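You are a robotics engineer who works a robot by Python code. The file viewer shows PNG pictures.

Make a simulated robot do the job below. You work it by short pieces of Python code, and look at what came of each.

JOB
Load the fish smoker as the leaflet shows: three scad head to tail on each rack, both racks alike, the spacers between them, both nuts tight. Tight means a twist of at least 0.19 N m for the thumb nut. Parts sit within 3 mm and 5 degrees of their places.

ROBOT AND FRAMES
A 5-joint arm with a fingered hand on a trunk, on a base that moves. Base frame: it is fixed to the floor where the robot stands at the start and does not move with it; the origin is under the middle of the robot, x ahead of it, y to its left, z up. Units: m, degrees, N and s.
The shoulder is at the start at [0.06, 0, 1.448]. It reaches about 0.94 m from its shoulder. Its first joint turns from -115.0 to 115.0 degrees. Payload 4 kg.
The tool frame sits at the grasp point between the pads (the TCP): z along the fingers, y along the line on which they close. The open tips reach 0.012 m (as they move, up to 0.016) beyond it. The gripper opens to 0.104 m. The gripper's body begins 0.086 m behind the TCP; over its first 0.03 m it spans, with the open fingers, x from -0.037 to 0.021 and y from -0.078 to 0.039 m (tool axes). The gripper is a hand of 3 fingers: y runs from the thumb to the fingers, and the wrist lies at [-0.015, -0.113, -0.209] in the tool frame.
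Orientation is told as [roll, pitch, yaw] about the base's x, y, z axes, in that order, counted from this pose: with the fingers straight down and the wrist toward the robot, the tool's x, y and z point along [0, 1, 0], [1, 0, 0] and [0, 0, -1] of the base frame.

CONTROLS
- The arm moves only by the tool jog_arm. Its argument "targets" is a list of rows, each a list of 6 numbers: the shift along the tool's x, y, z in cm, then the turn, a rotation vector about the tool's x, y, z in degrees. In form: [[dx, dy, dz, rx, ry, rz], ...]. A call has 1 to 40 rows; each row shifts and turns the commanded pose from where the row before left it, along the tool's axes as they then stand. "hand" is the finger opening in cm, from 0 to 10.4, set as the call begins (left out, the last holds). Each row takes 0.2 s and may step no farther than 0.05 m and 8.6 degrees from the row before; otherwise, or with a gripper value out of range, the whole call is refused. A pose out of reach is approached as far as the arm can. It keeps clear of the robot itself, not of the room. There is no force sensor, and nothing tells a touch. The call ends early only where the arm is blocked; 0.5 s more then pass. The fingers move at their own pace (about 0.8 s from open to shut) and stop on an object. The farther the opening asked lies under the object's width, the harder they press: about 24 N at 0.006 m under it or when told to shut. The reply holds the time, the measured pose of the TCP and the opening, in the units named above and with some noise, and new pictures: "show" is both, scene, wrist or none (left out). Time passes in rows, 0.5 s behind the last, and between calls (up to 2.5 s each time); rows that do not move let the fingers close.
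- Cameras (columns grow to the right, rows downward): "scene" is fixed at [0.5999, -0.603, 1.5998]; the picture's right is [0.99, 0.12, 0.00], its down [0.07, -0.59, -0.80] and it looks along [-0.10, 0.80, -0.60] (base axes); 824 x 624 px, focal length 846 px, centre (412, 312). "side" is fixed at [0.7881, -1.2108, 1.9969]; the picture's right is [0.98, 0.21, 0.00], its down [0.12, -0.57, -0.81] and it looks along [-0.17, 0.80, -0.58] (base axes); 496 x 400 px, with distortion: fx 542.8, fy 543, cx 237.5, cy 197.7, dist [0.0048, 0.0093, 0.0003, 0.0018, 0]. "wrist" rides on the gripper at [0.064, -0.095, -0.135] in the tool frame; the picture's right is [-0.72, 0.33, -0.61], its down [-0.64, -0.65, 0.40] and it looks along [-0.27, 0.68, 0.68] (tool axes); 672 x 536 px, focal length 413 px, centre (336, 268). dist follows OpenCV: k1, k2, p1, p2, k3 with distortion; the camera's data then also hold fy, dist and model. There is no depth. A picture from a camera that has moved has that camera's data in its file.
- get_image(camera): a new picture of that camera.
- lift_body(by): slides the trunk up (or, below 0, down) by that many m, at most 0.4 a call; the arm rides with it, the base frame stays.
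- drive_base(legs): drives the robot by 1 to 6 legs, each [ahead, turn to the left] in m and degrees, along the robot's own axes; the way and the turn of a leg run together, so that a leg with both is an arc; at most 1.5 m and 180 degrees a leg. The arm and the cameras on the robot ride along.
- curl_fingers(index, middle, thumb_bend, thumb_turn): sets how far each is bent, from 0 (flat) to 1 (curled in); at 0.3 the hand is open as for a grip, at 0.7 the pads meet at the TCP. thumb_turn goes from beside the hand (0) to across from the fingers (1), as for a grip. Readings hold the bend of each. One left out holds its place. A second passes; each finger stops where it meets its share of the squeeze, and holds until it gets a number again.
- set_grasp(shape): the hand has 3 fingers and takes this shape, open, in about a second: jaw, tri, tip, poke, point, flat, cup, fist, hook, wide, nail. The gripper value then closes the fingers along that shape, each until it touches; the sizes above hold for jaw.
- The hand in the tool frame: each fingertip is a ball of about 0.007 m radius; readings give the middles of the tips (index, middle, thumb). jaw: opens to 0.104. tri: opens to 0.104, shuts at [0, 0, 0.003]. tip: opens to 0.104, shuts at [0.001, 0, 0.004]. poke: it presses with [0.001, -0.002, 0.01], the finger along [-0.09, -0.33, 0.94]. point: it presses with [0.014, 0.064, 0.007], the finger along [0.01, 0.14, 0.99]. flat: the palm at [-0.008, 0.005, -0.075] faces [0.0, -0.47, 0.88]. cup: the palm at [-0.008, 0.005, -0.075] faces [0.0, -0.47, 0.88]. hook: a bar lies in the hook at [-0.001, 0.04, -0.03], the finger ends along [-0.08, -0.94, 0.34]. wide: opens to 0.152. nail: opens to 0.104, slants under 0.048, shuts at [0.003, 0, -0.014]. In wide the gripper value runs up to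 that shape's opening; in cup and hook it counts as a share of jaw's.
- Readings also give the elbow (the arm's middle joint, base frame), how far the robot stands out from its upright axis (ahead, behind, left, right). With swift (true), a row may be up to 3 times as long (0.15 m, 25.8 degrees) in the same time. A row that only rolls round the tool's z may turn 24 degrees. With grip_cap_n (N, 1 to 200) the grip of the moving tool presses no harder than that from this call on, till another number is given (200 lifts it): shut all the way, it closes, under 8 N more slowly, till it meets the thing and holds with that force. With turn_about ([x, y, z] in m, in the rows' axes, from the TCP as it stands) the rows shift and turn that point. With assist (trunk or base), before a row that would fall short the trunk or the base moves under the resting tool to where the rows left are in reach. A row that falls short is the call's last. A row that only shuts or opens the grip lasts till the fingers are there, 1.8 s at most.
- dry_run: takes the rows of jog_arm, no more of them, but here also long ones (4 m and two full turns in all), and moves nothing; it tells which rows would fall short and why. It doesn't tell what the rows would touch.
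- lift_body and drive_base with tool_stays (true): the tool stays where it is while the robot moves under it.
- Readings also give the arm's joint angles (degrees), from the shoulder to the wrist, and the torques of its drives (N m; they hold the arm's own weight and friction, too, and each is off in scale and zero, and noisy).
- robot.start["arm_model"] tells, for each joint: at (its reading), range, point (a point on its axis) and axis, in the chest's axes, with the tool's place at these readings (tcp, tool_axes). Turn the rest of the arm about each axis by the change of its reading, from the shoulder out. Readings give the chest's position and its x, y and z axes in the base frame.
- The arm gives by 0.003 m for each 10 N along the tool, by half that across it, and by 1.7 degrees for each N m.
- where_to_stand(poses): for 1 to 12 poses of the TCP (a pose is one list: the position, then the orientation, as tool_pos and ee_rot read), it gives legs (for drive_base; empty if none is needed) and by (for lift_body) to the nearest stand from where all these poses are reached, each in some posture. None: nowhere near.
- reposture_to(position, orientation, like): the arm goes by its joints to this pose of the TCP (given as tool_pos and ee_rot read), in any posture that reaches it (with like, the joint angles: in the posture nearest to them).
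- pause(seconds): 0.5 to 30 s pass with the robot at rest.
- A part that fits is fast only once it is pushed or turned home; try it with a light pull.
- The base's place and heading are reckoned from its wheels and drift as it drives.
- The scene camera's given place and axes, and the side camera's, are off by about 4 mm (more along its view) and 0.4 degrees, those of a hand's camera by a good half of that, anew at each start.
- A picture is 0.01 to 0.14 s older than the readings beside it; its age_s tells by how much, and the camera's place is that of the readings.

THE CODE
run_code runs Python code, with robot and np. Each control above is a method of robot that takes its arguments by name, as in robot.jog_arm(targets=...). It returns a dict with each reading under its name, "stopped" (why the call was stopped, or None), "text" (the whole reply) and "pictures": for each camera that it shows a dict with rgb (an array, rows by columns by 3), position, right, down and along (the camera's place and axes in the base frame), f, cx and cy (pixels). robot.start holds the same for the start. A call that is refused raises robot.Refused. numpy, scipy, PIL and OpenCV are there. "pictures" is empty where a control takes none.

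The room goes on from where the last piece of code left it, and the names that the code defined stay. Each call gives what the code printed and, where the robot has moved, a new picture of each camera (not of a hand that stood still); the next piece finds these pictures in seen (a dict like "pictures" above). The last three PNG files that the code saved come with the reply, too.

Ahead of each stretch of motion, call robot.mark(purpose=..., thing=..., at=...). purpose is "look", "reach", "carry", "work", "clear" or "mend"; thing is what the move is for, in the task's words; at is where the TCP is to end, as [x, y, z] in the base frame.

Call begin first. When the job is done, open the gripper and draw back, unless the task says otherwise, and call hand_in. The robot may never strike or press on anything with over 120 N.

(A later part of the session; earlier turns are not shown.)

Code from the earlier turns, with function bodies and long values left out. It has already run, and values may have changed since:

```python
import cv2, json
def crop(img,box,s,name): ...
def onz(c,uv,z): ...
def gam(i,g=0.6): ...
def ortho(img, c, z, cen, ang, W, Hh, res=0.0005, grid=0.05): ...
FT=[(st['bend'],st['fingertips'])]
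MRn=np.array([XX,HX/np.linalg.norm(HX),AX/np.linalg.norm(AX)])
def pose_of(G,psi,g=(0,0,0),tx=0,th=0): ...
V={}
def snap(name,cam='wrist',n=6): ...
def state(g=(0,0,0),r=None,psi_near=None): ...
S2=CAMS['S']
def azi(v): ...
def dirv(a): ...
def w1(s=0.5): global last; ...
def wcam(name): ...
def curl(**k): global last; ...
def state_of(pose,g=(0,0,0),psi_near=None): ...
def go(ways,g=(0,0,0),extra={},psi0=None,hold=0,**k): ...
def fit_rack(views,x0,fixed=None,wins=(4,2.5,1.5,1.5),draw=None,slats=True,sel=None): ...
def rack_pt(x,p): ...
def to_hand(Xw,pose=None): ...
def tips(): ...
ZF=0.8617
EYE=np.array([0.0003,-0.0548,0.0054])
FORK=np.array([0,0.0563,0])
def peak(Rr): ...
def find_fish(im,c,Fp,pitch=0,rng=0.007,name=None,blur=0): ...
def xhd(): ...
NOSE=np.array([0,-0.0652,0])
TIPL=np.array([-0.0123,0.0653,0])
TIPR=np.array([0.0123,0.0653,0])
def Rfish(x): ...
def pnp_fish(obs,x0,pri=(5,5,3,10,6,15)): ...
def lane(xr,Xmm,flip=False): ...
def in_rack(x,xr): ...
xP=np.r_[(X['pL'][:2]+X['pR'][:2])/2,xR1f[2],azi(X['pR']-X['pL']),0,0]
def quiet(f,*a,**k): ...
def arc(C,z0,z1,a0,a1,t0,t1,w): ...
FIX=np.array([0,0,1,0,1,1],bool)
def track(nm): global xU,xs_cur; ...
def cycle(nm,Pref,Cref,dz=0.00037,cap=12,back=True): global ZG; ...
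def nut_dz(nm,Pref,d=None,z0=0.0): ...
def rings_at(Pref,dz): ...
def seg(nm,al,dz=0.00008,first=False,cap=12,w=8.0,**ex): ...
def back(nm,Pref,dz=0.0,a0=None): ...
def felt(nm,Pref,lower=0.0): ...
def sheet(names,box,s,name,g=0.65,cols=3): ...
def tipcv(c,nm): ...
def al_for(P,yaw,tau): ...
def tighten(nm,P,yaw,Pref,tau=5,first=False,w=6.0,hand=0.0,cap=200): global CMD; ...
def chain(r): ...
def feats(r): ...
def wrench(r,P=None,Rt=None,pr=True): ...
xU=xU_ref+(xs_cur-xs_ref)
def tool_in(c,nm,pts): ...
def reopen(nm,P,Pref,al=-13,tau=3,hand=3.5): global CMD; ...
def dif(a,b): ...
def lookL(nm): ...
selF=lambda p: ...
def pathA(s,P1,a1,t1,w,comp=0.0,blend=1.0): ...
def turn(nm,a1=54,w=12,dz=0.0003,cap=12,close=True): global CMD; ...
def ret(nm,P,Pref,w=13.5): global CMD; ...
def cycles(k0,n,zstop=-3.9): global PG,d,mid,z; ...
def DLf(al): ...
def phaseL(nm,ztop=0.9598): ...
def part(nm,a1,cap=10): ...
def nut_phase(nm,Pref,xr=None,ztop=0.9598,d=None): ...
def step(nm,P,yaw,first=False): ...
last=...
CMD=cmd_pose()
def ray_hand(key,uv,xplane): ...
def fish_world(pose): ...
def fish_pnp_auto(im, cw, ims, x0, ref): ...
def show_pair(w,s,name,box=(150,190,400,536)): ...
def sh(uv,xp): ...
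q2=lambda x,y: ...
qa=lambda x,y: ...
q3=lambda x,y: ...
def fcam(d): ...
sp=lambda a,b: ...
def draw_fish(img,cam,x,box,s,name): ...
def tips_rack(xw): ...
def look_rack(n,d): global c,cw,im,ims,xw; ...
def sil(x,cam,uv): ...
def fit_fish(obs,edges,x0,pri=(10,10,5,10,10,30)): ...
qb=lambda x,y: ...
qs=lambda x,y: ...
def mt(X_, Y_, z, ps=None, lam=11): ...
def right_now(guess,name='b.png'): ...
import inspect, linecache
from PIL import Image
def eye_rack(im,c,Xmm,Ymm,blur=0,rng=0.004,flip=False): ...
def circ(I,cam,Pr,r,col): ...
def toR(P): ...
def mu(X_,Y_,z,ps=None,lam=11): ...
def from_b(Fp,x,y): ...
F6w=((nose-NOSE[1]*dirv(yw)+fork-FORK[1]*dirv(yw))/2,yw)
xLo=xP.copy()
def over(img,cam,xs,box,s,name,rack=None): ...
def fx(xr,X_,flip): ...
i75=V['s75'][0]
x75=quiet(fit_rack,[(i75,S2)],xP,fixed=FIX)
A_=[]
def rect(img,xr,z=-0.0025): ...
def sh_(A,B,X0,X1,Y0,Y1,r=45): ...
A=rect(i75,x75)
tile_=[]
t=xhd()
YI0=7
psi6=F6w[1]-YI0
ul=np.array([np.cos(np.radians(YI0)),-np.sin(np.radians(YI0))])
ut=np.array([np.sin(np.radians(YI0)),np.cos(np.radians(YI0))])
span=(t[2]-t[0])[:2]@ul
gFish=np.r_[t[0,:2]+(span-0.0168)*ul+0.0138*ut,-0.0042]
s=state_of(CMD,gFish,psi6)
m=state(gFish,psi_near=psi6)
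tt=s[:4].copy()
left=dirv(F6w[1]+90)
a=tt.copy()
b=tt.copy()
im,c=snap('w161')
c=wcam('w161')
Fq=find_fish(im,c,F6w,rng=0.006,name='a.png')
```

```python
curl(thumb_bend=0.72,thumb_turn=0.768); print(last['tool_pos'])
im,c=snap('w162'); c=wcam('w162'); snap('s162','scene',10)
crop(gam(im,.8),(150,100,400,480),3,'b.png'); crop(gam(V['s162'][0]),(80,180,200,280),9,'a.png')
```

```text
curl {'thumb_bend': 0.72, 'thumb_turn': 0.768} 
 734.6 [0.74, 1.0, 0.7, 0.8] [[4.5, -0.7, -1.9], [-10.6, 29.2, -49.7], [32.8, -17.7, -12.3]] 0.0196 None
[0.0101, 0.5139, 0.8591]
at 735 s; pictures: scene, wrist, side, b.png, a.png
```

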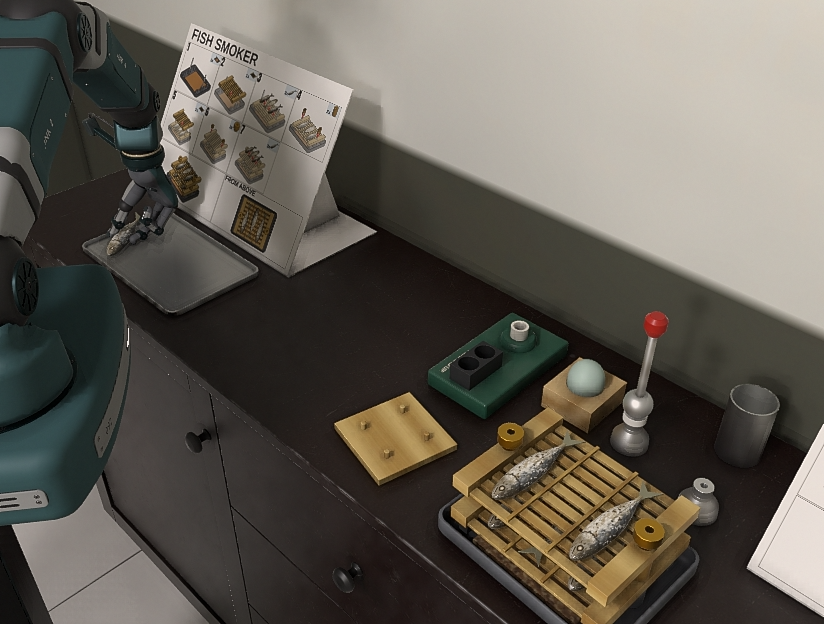

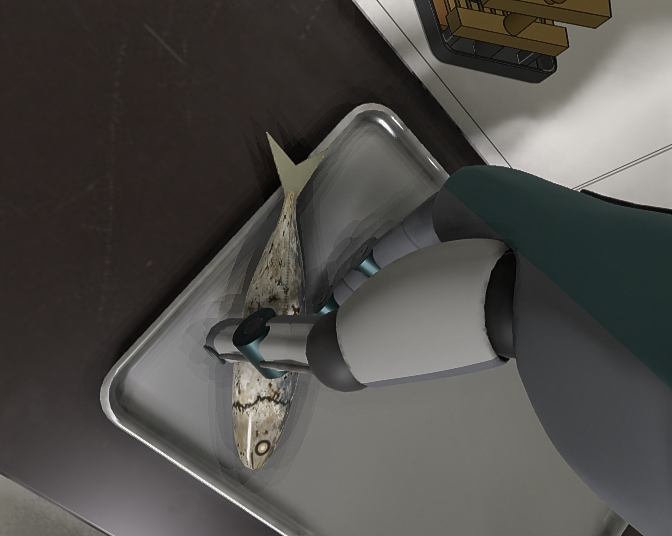

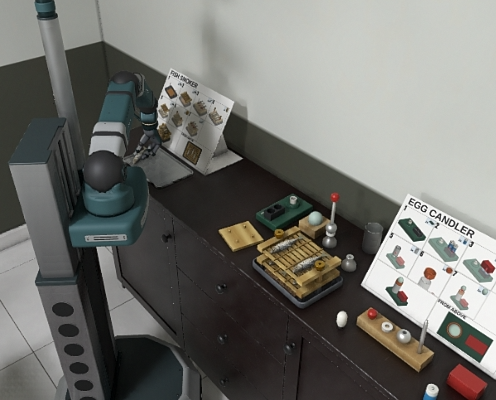

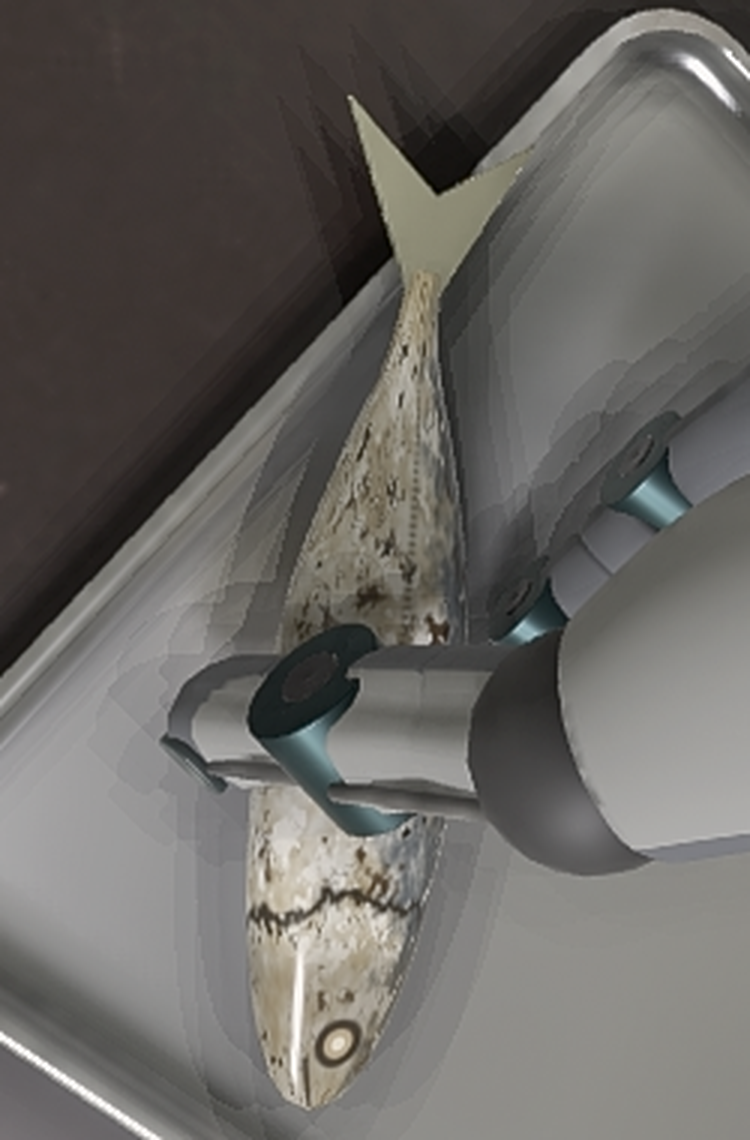

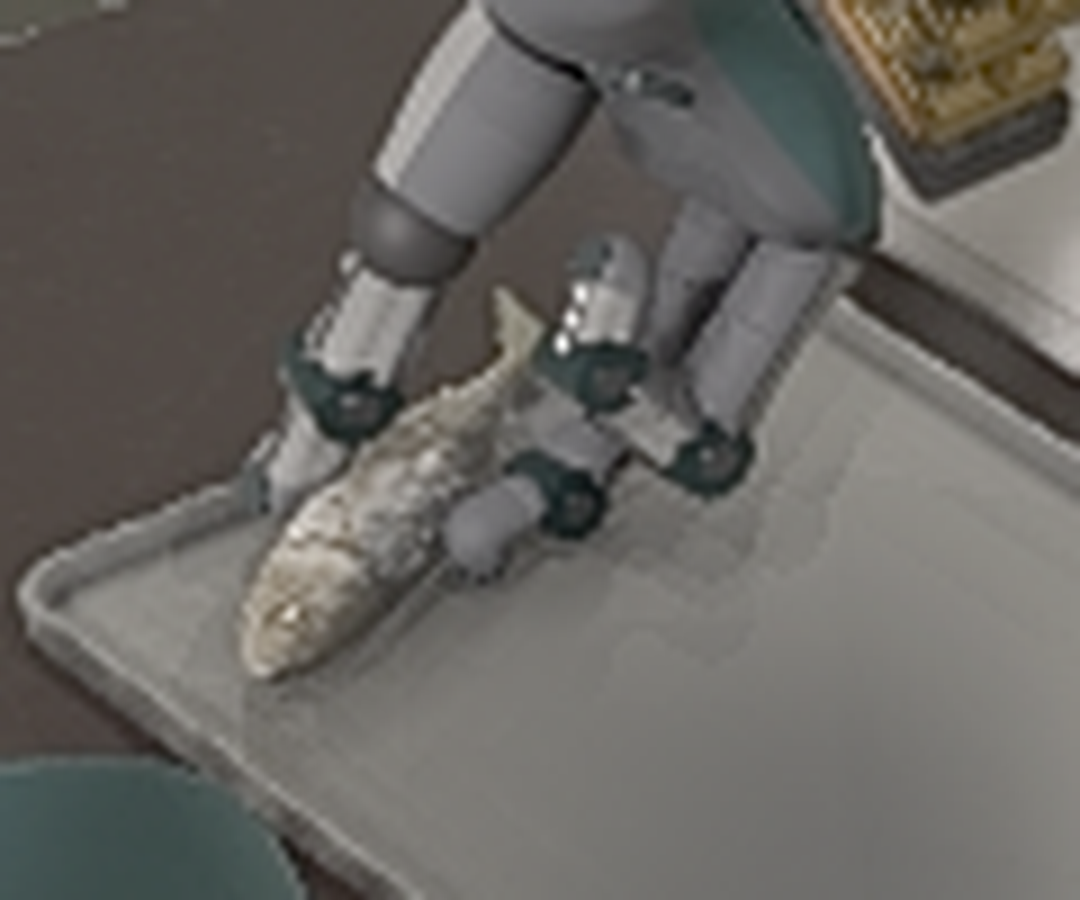

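```python
qa=lambda x,y:np.array([150+x/3,100+y/3]); q2=lambda x,y:np.array([80+x/9,180+y/9])
obs=[(c,EYE,qa(338,1043),.6),(c,FORK,qa(438,195),.6),(c,TIPL,qa(349,94),1),(c,TIPR,qa(530,150),1),(c,NOSE,qa(311,1108),1),(S2,EYE,q2(290,614),.5),(S2,NOSE,q2(266,670),1),(S2,TIPL,q2(500,288),1)]
x6=pnp_fish(obs,[0.0,0.53,ZF,90,0,15]); print(x6.round(4),(to_hand(x6[:3])*1000).round(1),x6[3]-state(psi_near=55)[3])
print(((tips()-x6[:3])@Rfish(x6)*1000).round(1))
draw_fish(im,c,x6,(150,100,400,480),3,'b.png')
```

```text
res [ 0.5  0.2 -1.1 -0.9  1.7  1.7  0.3 -1.1 -0.2  0.  -0.7  0.5 -1.2  0.5  0.5  0.2]
[-0.0117  0.5301  0.8622 87.1176  0.3234  9.4579] [27.2  0.5 -3.1] 32.77766551232103
[[ 18.4 -13.3   1.9]
 [ 39.    3.9  53.7]
 [-15.9 -12.2   6.7]]
at 735 s; pictures: b.png
```

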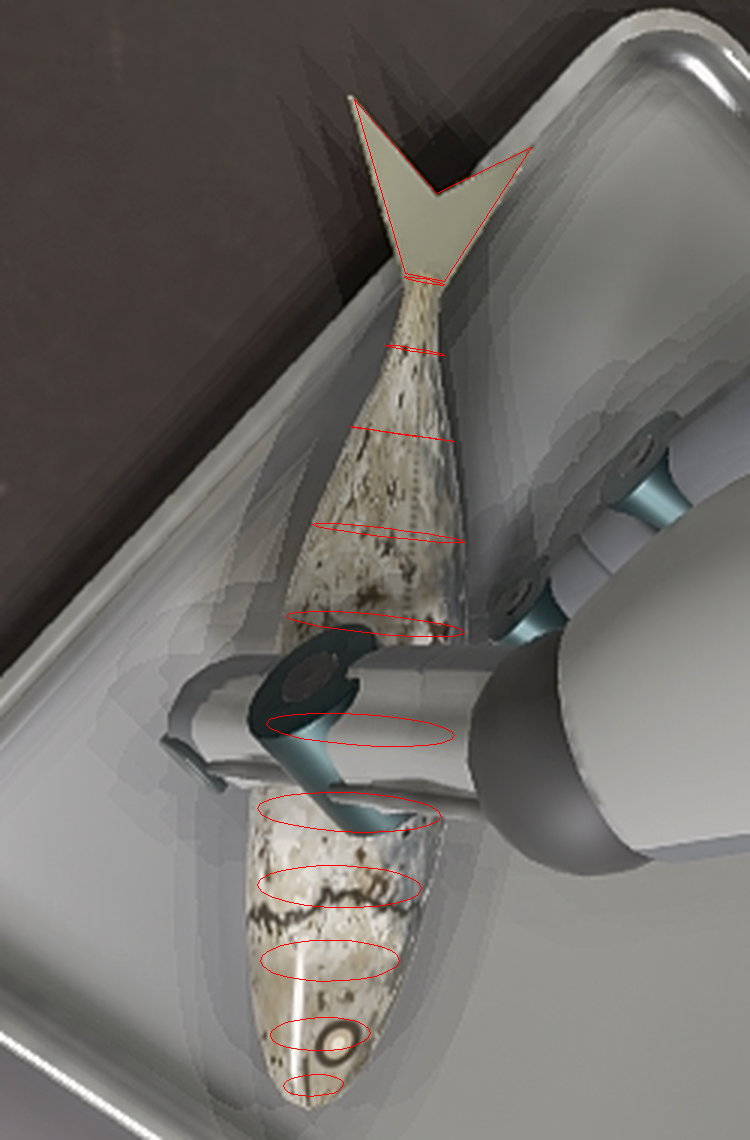

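```python
g0=to_hand(x6[:3]); y0=x6[3]-state(psi_near=55)[3]; TM,yM=lane(xU,0,True)
robot.mark(purpose='carry',thing='scad 6 to the middle lane of the upper rack',at=[float(v) for v in pose_of(TM,yM-360-y0,g0)[0]])
s=state_of(CMD,g0,55)
go([[s[0],s[1],s[2]+0.008,s[3]],[s[0]+0.002,s[1]-0.002,s[2]+0.021,s[3]-3]],g=g0,v=0.006)
im,c=snap('w163'); c=wcam('w163'); snap('s163','scene',10)
crop(gam(im,.8),(150,100,400,480),3,'b.png'); crop(gam(V['s163'][0]),(80,180,200,280),9,'a.png')
```

```text
t 735.9 stopped None pos [0.0101, 0.511, 0.8778] rot [0.2, 36.9, 51.7] q [-85.0, 62.8, 0.0, 67.0, 0.0, 50.0, 49.2] tq [0.17, -15.99, -0.57, -7.71, 0.06, -0.04, -0.07]
  bend [0.72, 1.0, 0.7, 0.79] xhd [[4.6, 2.7, 3.5], [-10.6, 29.2, -49.7], [31.9, -2.5, -2.7]]
  state [-0.0109  0.5283  0.881  51.5798 -0.1004  0.1599] want [-0.0102  0.5262  0.8816 51.3859  0.      0.    ]
at 736 s; pictures: scene, wrist, side, b.png, a.png
```

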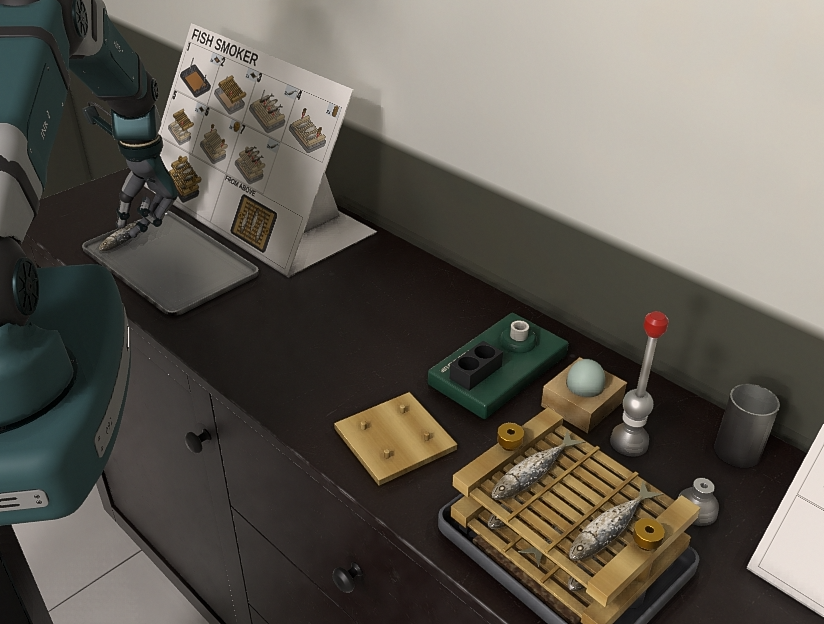

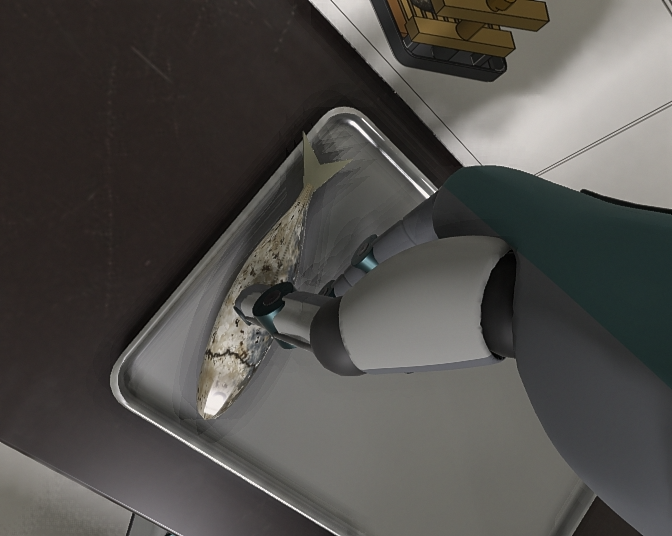

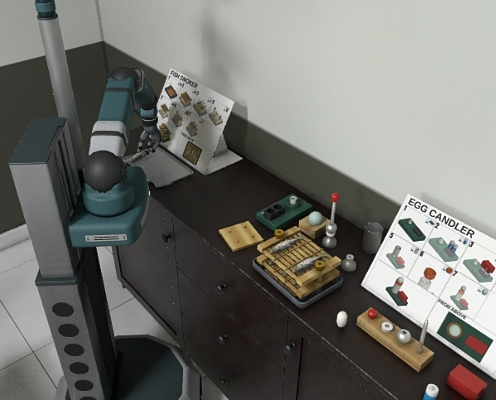

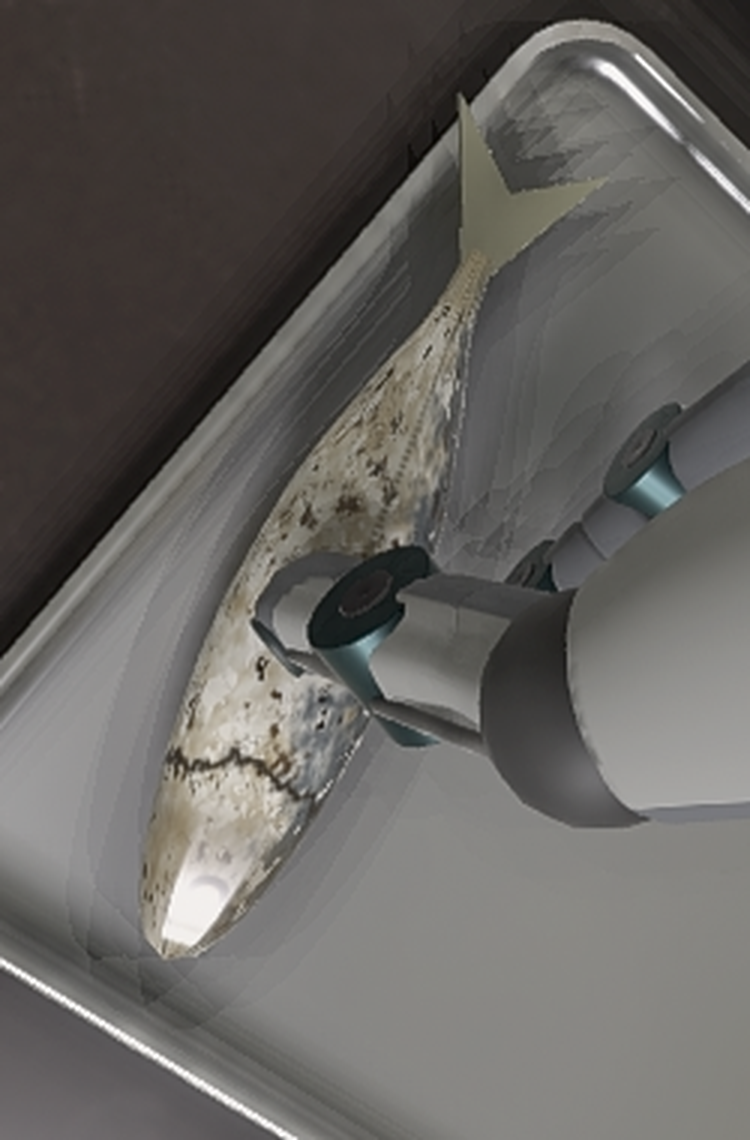

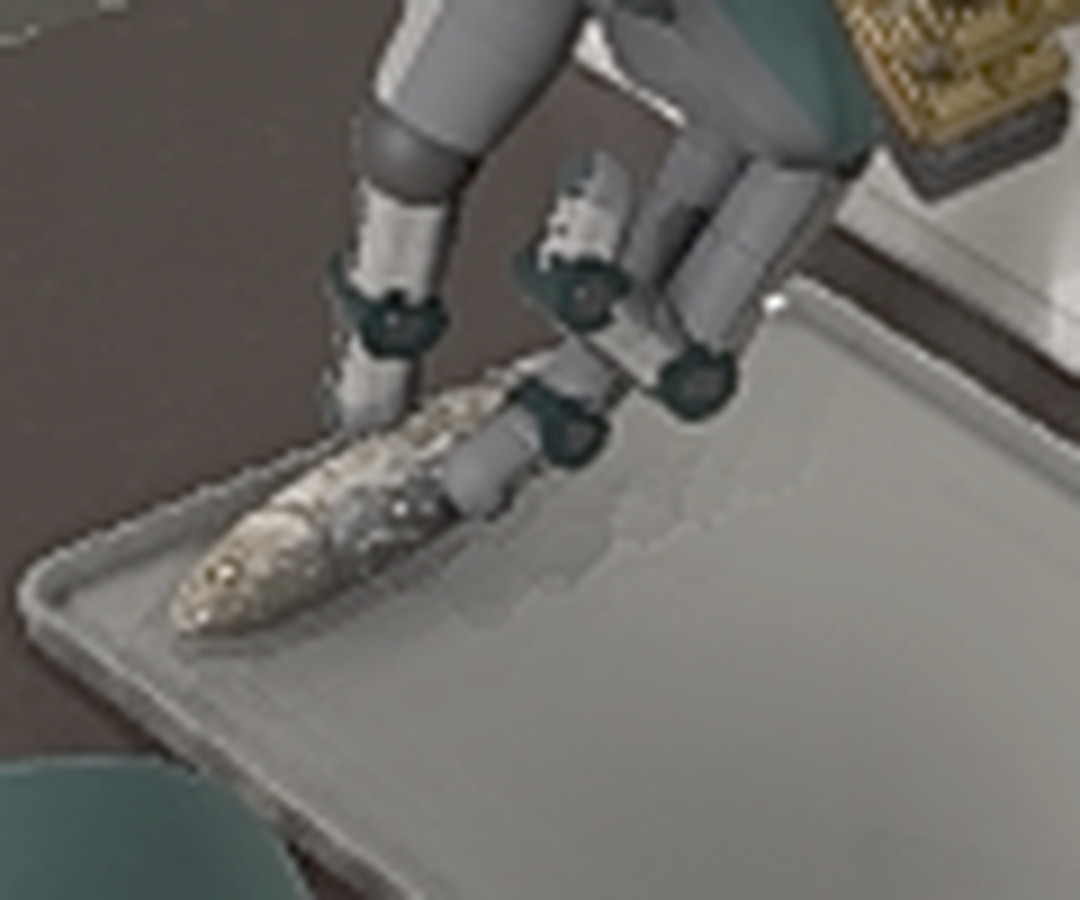

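```python
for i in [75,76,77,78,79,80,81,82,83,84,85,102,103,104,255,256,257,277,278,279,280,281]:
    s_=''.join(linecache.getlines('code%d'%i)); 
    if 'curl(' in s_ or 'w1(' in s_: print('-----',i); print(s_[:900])
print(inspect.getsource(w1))
print([ (i,b,(1000*np.array(f)@MRn.T).round(1)[2].tolist()) for i,(b,f) in enumerate(FT) if b[3]<0.93 and i<75])
```

```text
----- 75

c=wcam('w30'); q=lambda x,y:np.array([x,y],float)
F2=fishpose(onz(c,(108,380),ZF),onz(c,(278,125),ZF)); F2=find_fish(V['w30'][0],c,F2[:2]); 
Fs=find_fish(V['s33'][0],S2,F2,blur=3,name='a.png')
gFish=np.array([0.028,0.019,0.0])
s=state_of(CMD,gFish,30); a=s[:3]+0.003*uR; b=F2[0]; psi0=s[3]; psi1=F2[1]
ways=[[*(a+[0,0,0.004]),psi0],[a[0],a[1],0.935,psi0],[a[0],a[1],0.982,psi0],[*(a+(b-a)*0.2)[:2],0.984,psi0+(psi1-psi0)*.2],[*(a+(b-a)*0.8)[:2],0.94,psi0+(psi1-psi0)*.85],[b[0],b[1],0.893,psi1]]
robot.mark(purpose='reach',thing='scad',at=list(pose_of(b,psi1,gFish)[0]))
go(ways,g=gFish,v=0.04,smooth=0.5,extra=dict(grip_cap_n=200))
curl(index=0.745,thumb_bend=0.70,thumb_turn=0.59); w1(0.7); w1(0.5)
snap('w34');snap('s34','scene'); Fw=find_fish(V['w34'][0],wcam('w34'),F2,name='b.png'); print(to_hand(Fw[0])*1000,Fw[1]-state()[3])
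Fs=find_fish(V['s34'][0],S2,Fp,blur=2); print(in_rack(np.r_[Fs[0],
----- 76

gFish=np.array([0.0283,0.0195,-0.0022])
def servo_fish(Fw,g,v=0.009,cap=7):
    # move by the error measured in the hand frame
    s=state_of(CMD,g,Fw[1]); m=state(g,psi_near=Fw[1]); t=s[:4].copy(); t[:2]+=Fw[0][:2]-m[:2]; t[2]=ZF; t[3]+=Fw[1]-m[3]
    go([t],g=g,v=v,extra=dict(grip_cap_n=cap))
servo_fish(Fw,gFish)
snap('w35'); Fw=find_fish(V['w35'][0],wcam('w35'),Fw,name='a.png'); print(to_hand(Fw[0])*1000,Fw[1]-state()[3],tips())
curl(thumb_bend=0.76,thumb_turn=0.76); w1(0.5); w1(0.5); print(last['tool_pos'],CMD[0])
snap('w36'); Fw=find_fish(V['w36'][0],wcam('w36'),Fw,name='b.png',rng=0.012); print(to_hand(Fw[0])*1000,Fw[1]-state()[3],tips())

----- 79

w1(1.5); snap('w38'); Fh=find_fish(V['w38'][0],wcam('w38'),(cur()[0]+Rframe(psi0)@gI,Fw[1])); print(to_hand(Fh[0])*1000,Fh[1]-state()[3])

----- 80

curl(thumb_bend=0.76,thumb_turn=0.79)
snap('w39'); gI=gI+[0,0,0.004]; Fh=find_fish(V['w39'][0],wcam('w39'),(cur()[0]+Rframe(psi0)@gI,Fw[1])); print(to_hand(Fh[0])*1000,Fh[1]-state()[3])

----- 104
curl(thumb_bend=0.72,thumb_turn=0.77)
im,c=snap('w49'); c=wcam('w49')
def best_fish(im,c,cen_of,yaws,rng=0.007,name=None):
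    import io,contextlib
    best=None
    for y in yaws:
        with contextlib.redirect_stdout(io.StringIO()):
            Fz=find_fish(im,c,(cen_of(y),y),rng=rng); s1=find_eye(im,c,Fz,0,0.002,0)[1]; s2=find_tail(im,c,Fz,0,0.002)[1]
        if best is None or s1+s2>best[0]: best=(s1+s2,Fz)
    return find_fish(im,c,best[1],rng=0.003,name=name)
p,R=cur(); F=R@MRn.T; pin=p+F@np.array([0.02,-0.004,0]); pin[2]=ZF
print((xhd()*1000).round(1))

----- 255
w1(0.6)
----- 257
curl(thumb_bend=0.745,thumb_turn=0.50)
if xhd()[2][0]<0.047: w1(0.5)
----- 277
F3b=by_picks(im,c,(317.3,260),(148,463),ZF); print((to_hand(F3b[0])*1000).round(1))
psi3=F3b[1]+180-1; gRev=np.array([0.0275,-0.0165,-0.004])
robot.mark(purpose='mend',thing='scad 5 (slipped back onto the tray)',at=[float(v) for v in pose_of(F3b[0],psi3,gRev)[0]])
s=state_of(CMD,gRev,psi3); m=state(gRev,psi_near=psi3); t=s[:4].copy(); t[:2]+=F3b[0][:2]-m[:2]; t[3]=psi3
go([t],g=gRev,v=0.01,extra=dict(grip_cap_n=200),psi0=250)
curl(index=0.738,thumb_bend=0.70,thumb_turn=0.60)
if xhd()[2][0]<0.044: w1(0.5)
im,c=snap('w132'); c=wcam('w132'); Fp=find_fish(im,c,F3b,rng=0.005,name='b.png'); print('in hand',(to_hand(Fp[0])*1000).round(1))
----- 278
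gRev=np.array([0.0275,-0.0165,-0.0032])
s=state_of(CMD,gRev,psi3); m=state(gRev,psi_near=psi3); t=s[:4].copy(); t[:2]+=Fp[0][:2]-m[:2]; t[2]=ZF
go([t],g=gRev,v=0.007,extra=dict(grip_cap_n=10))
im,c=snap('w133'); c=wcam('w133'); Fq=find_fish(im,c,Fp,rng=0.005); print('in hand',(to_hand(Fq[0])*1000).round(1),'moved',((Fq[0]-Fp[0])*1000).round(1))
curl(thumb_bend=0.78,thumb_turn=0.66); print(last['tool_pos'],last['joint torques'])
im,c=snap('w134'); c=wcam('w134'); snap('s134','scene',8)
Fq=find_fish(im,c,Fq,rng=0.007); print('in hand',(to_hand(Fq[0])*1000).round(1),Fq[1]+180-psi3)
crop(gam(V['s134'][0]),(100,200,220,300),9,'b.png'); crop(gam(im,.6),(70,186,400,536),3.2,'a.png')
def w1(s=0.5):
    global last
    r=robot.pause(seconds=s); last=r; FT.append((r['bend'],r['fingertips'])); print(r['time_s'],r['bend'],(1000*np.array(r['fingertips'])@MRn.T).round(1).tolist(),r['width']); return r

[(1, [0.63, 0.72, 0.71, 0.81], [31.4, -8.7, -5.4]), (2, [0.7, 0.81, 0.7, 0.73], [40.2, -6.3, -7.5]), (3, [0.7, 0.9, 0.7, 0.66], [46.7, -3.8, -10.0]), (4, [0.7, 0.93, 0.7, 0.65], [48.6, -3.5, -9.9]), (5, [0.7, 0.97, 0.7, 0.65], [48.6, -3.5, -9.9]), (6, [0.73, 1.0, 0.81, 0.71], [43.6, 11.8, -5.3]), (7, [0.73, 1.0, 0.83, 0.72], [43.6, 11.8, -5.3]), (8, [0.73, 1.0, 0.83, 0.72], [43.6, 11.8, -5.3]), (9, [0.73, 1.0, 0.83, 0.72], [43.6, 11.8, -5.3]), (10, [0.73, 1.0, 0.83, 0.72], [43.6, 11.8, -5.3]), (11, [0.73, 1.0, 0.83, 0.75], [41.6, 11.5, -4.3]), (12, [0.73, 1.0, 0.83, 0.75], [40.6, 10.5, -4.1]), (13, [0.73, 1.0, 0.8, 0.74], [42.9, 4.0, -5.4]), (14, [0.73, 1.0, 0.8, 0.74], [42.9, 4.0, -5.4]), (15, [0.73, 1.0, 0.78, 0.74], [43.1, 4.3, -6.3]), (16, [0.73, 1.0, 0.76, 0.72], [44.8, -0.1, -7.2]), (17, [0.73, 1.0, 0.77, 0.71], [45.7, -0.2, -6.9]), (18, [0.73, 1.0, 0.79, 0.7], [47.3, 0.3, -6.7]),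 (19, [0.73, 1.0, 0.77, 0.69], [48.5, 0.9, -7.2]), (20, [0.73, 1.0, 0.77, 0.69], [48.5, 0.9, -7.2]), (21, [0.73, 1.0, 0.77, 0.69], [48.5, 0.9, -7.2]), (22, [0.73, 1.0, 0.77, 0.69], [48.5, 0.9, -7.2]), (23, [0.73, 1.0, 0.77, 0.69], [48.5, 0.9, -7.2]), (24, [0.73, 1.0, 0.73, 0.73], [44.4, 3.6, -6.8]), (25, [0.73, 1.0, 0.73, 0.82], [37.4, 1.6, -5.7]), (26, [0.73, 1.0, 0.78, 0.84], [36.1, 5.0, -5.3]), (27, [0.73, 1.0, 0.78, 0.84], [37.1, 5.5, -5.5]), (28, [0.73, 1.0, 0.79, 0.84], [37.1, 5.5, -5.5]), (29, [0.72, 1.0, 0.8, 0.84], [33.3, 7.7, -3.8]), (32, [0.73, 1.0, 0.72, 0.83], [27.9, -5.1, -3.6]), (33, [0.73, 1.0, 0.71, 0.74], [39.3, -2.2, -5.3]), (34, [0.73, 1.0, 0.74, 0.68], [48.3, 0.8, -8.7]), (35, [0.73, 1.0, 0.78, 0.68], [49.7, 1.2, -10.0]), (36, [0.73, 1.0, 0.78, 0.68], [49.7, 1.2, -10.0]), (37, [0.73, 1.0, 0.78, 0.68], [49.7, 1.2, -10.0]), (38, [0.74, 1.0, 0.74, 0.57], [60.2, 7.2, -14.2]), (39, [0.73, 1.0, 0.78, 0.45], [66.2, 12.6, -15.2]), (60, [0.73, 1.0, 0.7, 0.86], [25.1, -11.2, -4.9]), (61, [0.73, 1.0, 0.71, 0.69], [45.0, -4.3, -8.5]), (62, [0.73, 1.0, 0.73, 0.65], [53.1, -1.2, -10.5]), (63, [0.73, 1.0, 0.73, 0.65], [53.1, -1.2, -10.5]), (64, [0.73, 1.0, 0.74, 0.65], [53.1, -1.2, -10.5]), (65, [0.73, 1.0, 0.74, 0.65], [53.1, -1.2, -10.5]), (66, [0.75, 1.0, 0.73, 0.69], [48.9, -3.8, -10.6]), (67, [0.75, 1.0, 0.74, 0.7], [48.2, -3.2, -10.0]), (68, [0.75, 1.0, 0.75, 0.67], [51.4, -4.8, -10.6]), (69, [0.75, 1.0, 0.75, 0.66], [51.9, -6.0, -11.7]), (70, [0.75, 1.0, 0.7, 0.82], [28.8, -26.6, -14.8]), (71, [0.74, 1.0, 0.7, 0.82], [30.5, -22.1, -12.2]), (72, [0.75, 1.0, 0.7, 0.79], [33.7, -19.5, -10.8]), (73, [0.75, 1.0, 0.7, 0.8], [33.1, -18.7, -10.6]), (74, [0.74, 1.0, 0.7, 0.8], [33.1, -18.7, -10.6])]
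at 736 s; pictures: none, as the robot has not moved
```

```python
obs=[(c,EYE,qa(205,897),1.5),(c,FORK,qa(510,192),.6),(c,TIPL,qa(458,92),1),(c,TIPR,qa(607,178),1),(c,NOSE,qa(170,957),1),(S2,EYE,q2(228,572),.5),(S2,NOSE,q2(180,622),1)]
x6=pnp_fish(obs,[-0.01,0.53,ZF,70,0,0]); print(x6.round(4),(to_hand(x6[:3])*1000).round(1),x6[3]-state(psi_near=55)[3])
nose=onz(c,qa(170,957),ZF); fork=onz(c,qa(510,192),ZF+0.001); yw=azi(fork-nose); F6w=((nose-NOSE[1]*dirv(yw)+fork-FORK[1]*dirv(yw))/2,yw); F6w[0][2]=ZF; print(F6w,np.linalg.norm(fork-nose))
oo,g_=ortho(im,c,0.862,F6w[0][:2],F6w[1]-90,0.16,0.20,res=0.0002); Image.fromarray(gam(oo,.7)).save('c.png')
for j,(b,f) in enumerate(FT):
    if j>300 and b[3]<0.93: print(j,b,(1000*np.array(f)@MRn.T).round(1)[[0,2]].tolist())
```

```text
res [ 0.4  0.3  0.  -0.7  0.8  1.3 -0.5 -0.8 -0.7  0.4  0.1  0.2  0.5  0.6]
[-0.0093  0.5388  0.8614 67.8016 -0.3452 -1.0007] [32.4  9.7 16.5] 16.221811254997398
(array([-0.0094,  0.5386,  0.8617]), np.float64(68.00203493032552)) 0.12069344229499114
305 [0.74, 0.82, 0.7, 0.83] [[5.0, -0.1, -3.1], [27.1, -10.2, -4.6]]
306 [0.74, 1.0, 0.75, 0.69] [[5.0, -0.1, -3.1], [47.8, -4.2, -10.8]]
307 [0.74, 1.0, 0.75, 0.67] [[5.0, -0.1, -3.1], [51.1, -6.2, -12.2]]
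308 [0.73, 1.0, 0.7, 0.8] [[5.8, -0.1, -1.1], [33.9, -16.0, -9.4]]
309 [0.75, 1.0, 0.7, 0.79] [[6.1, -2.1, -5.5], [32.0, -2.7, -2.2]]
310 [0.75, 1.0, 0.7, 0.79] [[6.1, -2.1, -5.5], [32.0, -2.7, -2.2]]
311 [0.75, 1.0, 0.81, 0.78] [[6.1, -2.1, -5.5], [37.2, 7.8, -3.0]]
312 [0.75, 1.0, 0.82, 0.78] [[6.1, -2.1, -5.5], [37.2, 7.8, -3.0]]
313 [0.75, 1.0, 0.79, 0.78] [[6.1, -2.1, -5.5], [38.1, 1.0, -4.9]]
314 [0.75, 1.0, 0.78, 0.78] [[6.1, -2.1, -5.5], [38.1, 1.0, -4.9]]
315 [0.75, 1.0, 0.74, 0.72] [[6.1, -2.1, -5.5], [43.0, -4.5, -9.2]]
316 [0.75, 1.0, 0.74, 0.7] [[6.1, -2.1, -5.5], [48.4, -3.4, -9.7]]
317 [0.75, 1.0, 0.74, 0.67] [[6.1, -2.1, -5.5], [50.8, -5.3, -12.5]]
318 [0.74, 1.0, 0.7, 0.8] [[6.6, -1.7, -2.8], [32.9, -22.2, -13.5]]
319 [0.74, 1.0, 0.7, 0.82] [[5.8, -0.5, -2.5], [30.7, -22.6, -13.3]]
320 [0.74, 1.0, 0.7, 0.82] [[5.8, -0.5, -2.5], [30.7, -22.6, -13.3]]
321 [0.75, 1.0, 0.7, 0.82] [[5.5, -2.0, -5.5], [30.7, -22.6, -13.3]]
322 [0.75, 1.0, 0.7, 0.82] [[5.5, -2.0, -5.5], [30.0, -21.9, -12.1]]
323 [0.75, 1.0, 0.7, 0.82] [[5.5, -2.0, -5.5], [30.0, -21.9, -12.1]]
324 [0.75, 1.0, 0.53, 0.81] [[5.0, -2.5, -5.0], [31.4, -30.1, -21.3]]
325 [0.75, 1.0, 0.55, 0.82] [[5.0, -2.5, -5.0], [30.1, -26.4, -20.0]]
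326 [0.75, 1.0, 0.71, 0.71] [[5.0, -2.5, -5.0], [44.2, -6.7, -8.6]]
327 [0.75, 1.0, 0.73, 0.72] [[5.0, -2.5, -5.0], [44.9, -4.0, -9.9]]
328 [0.75, 1.0, 0.69, 0.78] [[5.8, -2.1, -5.5], [37.3, -17.1, -12.4]]
329 [0.75, 1.0, 0.7, 0.8] [[5.8, -2.1, -5.5], [32.0, -15.3, -9.1]]
330 [0.75, 1.0, 0.7, 0.8] [[5.8, -2.1, -5.5], [32.0, -15.3, -9.1]]
331 [0.75, 1.0, 0.74, 0.7] [[5.8, -2.1, -5.5], [44.9, -4.8, -8.6]]
332 [0.75, 1.0, 0.75, 0.69] [[5.0, -2.1, -5.7], [49.5, -6.3, -11.6]]
333 [0.75, 1.0, 0.7, 0.76] [[5.0, -2.1, -5.7], [38.2, -19.0, -13.0]]
334 [0.75, 1.0, 0.78, 0.79] [[6.1, -2.3, -5.7], [33.6, 3.3, -2.5]]
335 [0.75, 1.0, 0.74, 0.8] [[6.1, -2.3, -5.7], [31.8, -2.1, -4.8]]
336 [0.73, 1.0, 0.71, 0.67] [[7.1, -0.3, 0.2], [46.9, -4.2, -8.9]]
337 [0.73, 1.0, 0.74, 0.68] [[4.5, 0.8, -1.9], [49.9, -4.1, -10.6]]
338 [0.73, 1.0, 0.77, 0.7] [[5.4, 0.0, -1.7], [46.0, -2.8, -8.6]]
339 [0.73, 1.0, 0.8, 0.71] [[5.6, -0.3, 0.4], [43.1, 0.8, -6.7]]
340 [0.73, 1.0, 0.83, 0.78] [[5.6, -0.3, 0.4], [38.1, 9.2, -2.9]]
341 [0.8, 0.86, 0.81, 0.87] [[3.5, -3.0, -19.9], [29.1, 2.2, -3.1]]
342 [0.84, 0.82, 0.79, 0.87] [[4.2, -0.6, -27.8], [28.9, 1.1, -2.9]]
343 [0.91, 0.74, 0.7, 0.81] [[4.2, 9.6, -41.3], [31.2, -6.2, -5.2]]
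344 [0.96, 0.72, 0.7, 0.81] [[4.2, 21.9, -48.4], [31.2, -6.2, -5.2]]
345 [1.0, 0.73, 0.78, 0.75] [[6.0, 31.4, -49.5], [35.7, 0.8, -4.4]]
346 [1.0, 0.74, 0.76, 0.75] [[6.0, 31.4, -49.5], [36.2, -0.6, -6.6]]
347 [1.0, 0.75, 0.38, 0.84] [[6.0, 31.4, -49.5], [24.2, -6.6, -6.4]]
348 [1.0, 0.75, 0.38, 0.84] [[6.0, 31.4, -49.5], [24.2, -6.6, -6.4]]
349 [1.0, 0.74, 0.38, 0.84] [[6.0, 31.4, -49.5], [22.8, -6.6, -5.9]]
350 [1.0, 0.74, 0.38, 0.79] [[6.0, 31.4, -49.5], [30.8, -8.8, -9.1]]
351 [1.0, 0.76, 0.38, 0.79] [[6.0, 31.4, -49.5], [30.8, -8.8, -9.1]]
352 [1.0, 0.76, 0.38, 0.79] [[6.0, 31.4, -49.5], [30.8, -8.8, -9.1]]
353 [1.0, 0.75, 0.38, 0.79] [[6.0, 31.4, -49.5], [30.8, -8.8, -9.1]]
354 [1.0, 0.74, 0.38, 0.79] [[6.0, 31.4, -49.5], [30.8, -8.8, -9.1]]
355 [1.0, 0.74, 0.39, 0.84] [[6.0, 31.4, -49.5], [23.8, -8.4, -7.7]]
356 [1.0, 0.72, 0.65, 0.9] [[6.0, 31.4, -49.5], [22.2, -6.6, -5.6]]
357 [1.0, 0.73, 0.71, 0.87] [[6.0, 31.4, -49.5], [17.4, -4.6, -4.4]]
358 [1.0, 0.72, 0.43, 0.8] [[6.0, 31.4, -49.5], [27.9, -0.4, -5.8]]
359 [1.0, 0.72, 0.69, 0.8] [[6.0, 31.4, -49.5], [28.2, 2.5, -6.0]]
360 [1.0, 0.71, 0.65, 0.88] [[6.0, 31.4, -49.5], [17.0, 1.0, -6.3]]
361 [1.0, 0.72, 0.72, 0.85] [[6.0, 31.4, -49.5], [21.1, -4.7, -2.6]]
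362 [1.0, 0.72, 0.76, 0.86] [[6.0, 31.4, -49.5], [20.0, -4.7, -3.6]]
364 [1.0, 0.72, 0.8, 0.88] [[6.0, 31.4, -49.5], [16.3, -0.9, -0.7]]
365 [1.0, 0.72, 0.76, 0.88] [[6.0, 31.4, -49.5], [17.3, -3.0, -2.9]]
366 [1.0, 0.72, 0.81, 0.88] [[6.0, 31.4, -49.5], [16.4, 0.1, 0.5]]
367 [1.0, 0.72, 0.78, 0.88] [[6.0, 31.4, -49.5], [16.4, 3.6, -1.1]]
368 [1.0, 0.72, 0.42, 0.8] [[6.0, 31.4, -49.5], [29.1, -10.2, -10.9]]
369 [1.0, 0.72, 0.74, 0.76] [[6.0, 31.4, -49.5], [34.2, -1.8, -6.4]]
370 [1.0, 0.72, 0.37, 0.74] [[6.0, 31.4, -49.5], [37.4, -4.1, -8.2]]
371 [1.0, 0.72, 0.37, 0.73] [[6.0, 31.4, -49.5], [39.0, -5.2, -8.8]]
372 [1.0, 0.72, 0.77, 0.61] [[6.0, 31.4, -49.5], [49.2, 4.6, -9.6]]
373 [0.92, 0.86, 0.77, 0.65] [[5.1, 15.5, -42.2], [46.0, 3.6, -8.2]]
374 [0.74, 1.0, 0.75, 0.69] [[5.2, -0.7, -2.0], [49.0, -2.2, -9.0]]
375 [0.75, 1.0, 0.75, 0.65] [[4.7, -1.5, -4.8], [52.8, -7.8, -12.8]]
376 [0.74, 1.0, 0.7, 0.8] [[4.5, -0.7, -1.9], [32.8, -17.7, -12.3]]
377 [0.72, 1.0, 0.7, 0.79] [[4.6, 2.7, 3.5], [31.9, -2.5, -2.7]]
at 736 s; pictures: c.png
```

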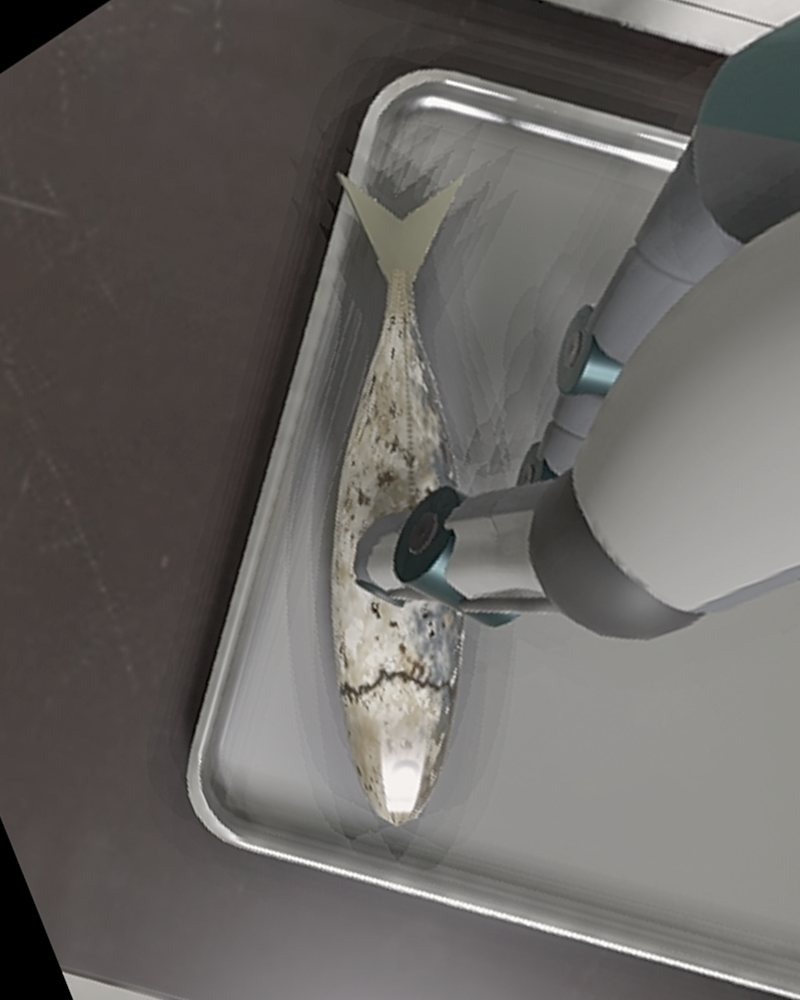

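```python
YI0=5; psi6=F6w[1]-YI0; gFish=np.array([0.0290,0.0185,-0.0042])
robot.mark(purpose='mend',thing='scad 6 (slipped back onto the tray)',at=[float(v) for v in pose_of(F6w[0],psi6,gFish)[0]])
curl(index=0.742,thumb_bend=0.70,thumb_turn=0.60)
s=state_of(CMD,gFish,psi6); m=state(gFish,psi_near=psi6); tt=s[:4].copy(); tt[:2]+=F6w[0][:2]-m[:2]; tt[2]=ZF+0.021; tt[3]=psi6+s[3]-m[3]
go([tt],g=gFish,v=0.004,extra=dict(grip_cap_n=200))
im,c=snap('w164'); c=wcam('w164')
oo,g_=ortho(im,c,ZF,F6w[0][:2],F6w[1],0.16,0.08,res=0.00013); Image.fromarray(gam(oo,.75)).save('a.png'); print(to_hand(F6w[0])*1000)
```

```text
curl {'index': 0.742, 'thumb_bend': 0.7, 'thumb_turn': 0.6} 
 736.8 [0.74, 1.0, 0.7, 0.78] [[4.8, -0.9, -2.6], [-10.6, 29.2, -49.7], [33.6, -7.7, -6.2]] 0.0147 None
t 737.8 stopped None pos [0.0082, 0.5083, 0.8774] rot [0.0, 37.0, 62.6] q [-85.5, 63.8, 0.0, 65.0, 0.0, 51.1, 38.5] tq [0.4, -16.86, -0.45, -8.0, 0.03, 0.0, -0.07]
  bend [0.74, 1.0, 0.72, 0.69] xhd [[4.8, -0.9, -2.6], [-10.6, 29.2, -49.7], [47.2, -4.7, -9.2]]
  state [-0.009   0.5381  0.8816 62.6    -0.0005 -0.    ] want [-0.0088  0.5367  0.8827 62.748   0.      0.    ]
[29.5519 18.8239 15.7002]
at 738 s; pictures: scene, wrist, side, a.png
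```

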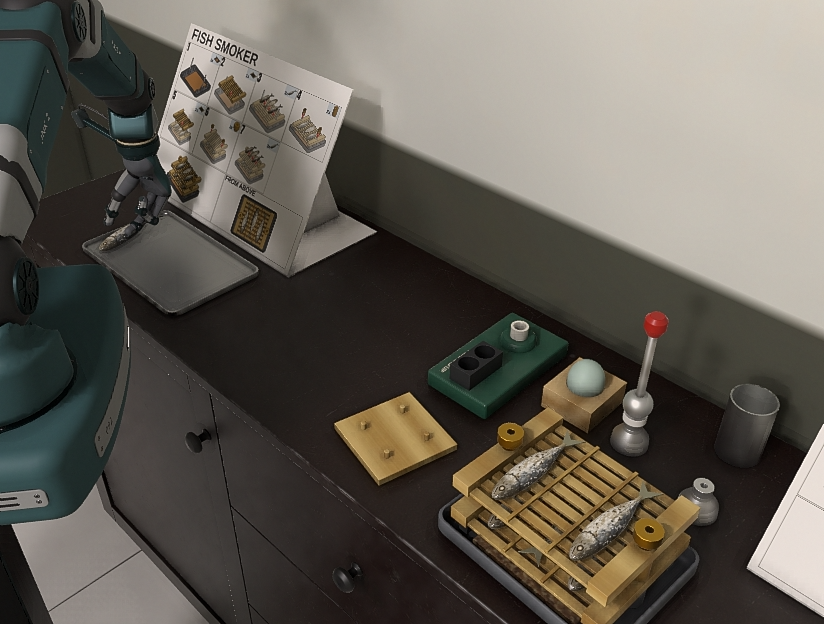

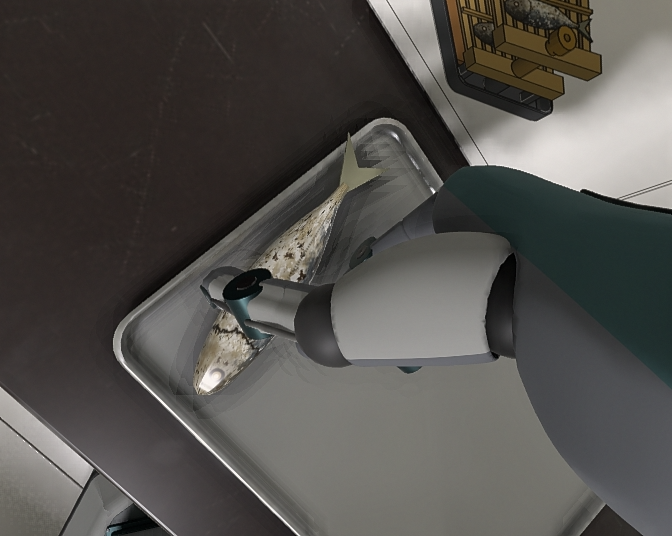

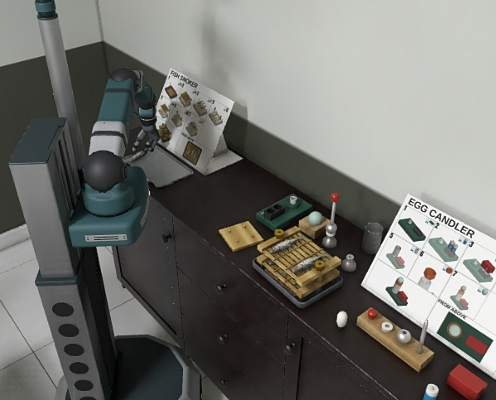

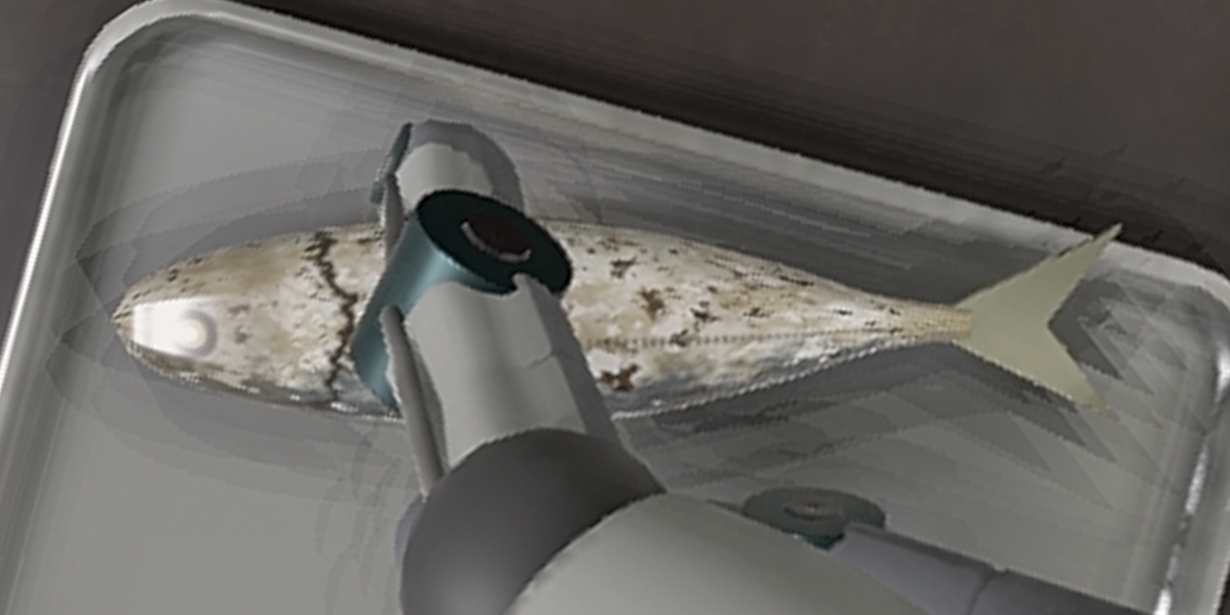

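```python
tt[2]=ZF; tt[:2]-=0.0005*dirv(F6w[1]+90)[:2]
go([tt],g=gFish,v=0.007,extra=dict(grip_cap_n=15))
im,c=snap('w165'); c=wcam('w165')
oo,g_=ortho(im,c,ZF,F6w[0][:2],F6w[1],0.16,0.08,res=0.00013); Image.fromarray(gam(oo,.75)).save('a.png'); print(to_hand(F6w[0])*1000)
curl(thumb_bend=0.80,thumb_turn=0.655); print(last['tool_pos'])
im,c=snap('w166'); c=wcam('w166'); snap('s166','scene',10)
oo,g_=ortho(im,c,ZF,F6w[0][:2],F6w[1],0.16,0.08,res=0.00013); Image.fromarray(gam(oo,.75)).save('b.png'); crop(gam(V['s166'][0]),(80,180,200,280),9,'c.png')
```

```text
t 739.1 stopped None pos [0.0085, 0.5076, 0.8571] rot [0.0, 36.9, 62.8] q [-85.5, 66.1, 0.0, 64.2, 0.0, 49.6, 38.5] tq [-0.05, -15.63, -0.71, -6.25, 0.05, 0.04, -0.08]
  bend [0.74, 1.0, 0.75, 0.69] xhd [[5.3, -2.4, -3.9], [-10.6, 29.2, -49.7], [49.4, -3.8, -9.7]]
  state [-0.0088  0.5373  0.8613 62.8    -0.1005 -0.    ] want [-0.0084  0.5366  0.8617 62.748   0.      0.    ]
[30.0728 19.4206 -4.5659]
curl {'thumb_bend': 0.8, 'thumb_turn': 0.655} 
 740.4 [0.74, 1.0, 0.8, 0.72] [[5.2, -0.4, -1.8], [-10.6, 29.2, -49.7], [45.6, 3.9, -6.1]] 0.0256 None
[0.0088, 0.5076, 0.8577]
at 740 s; pictures: scene, wrist, side, a.png, b.png, c.png
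```

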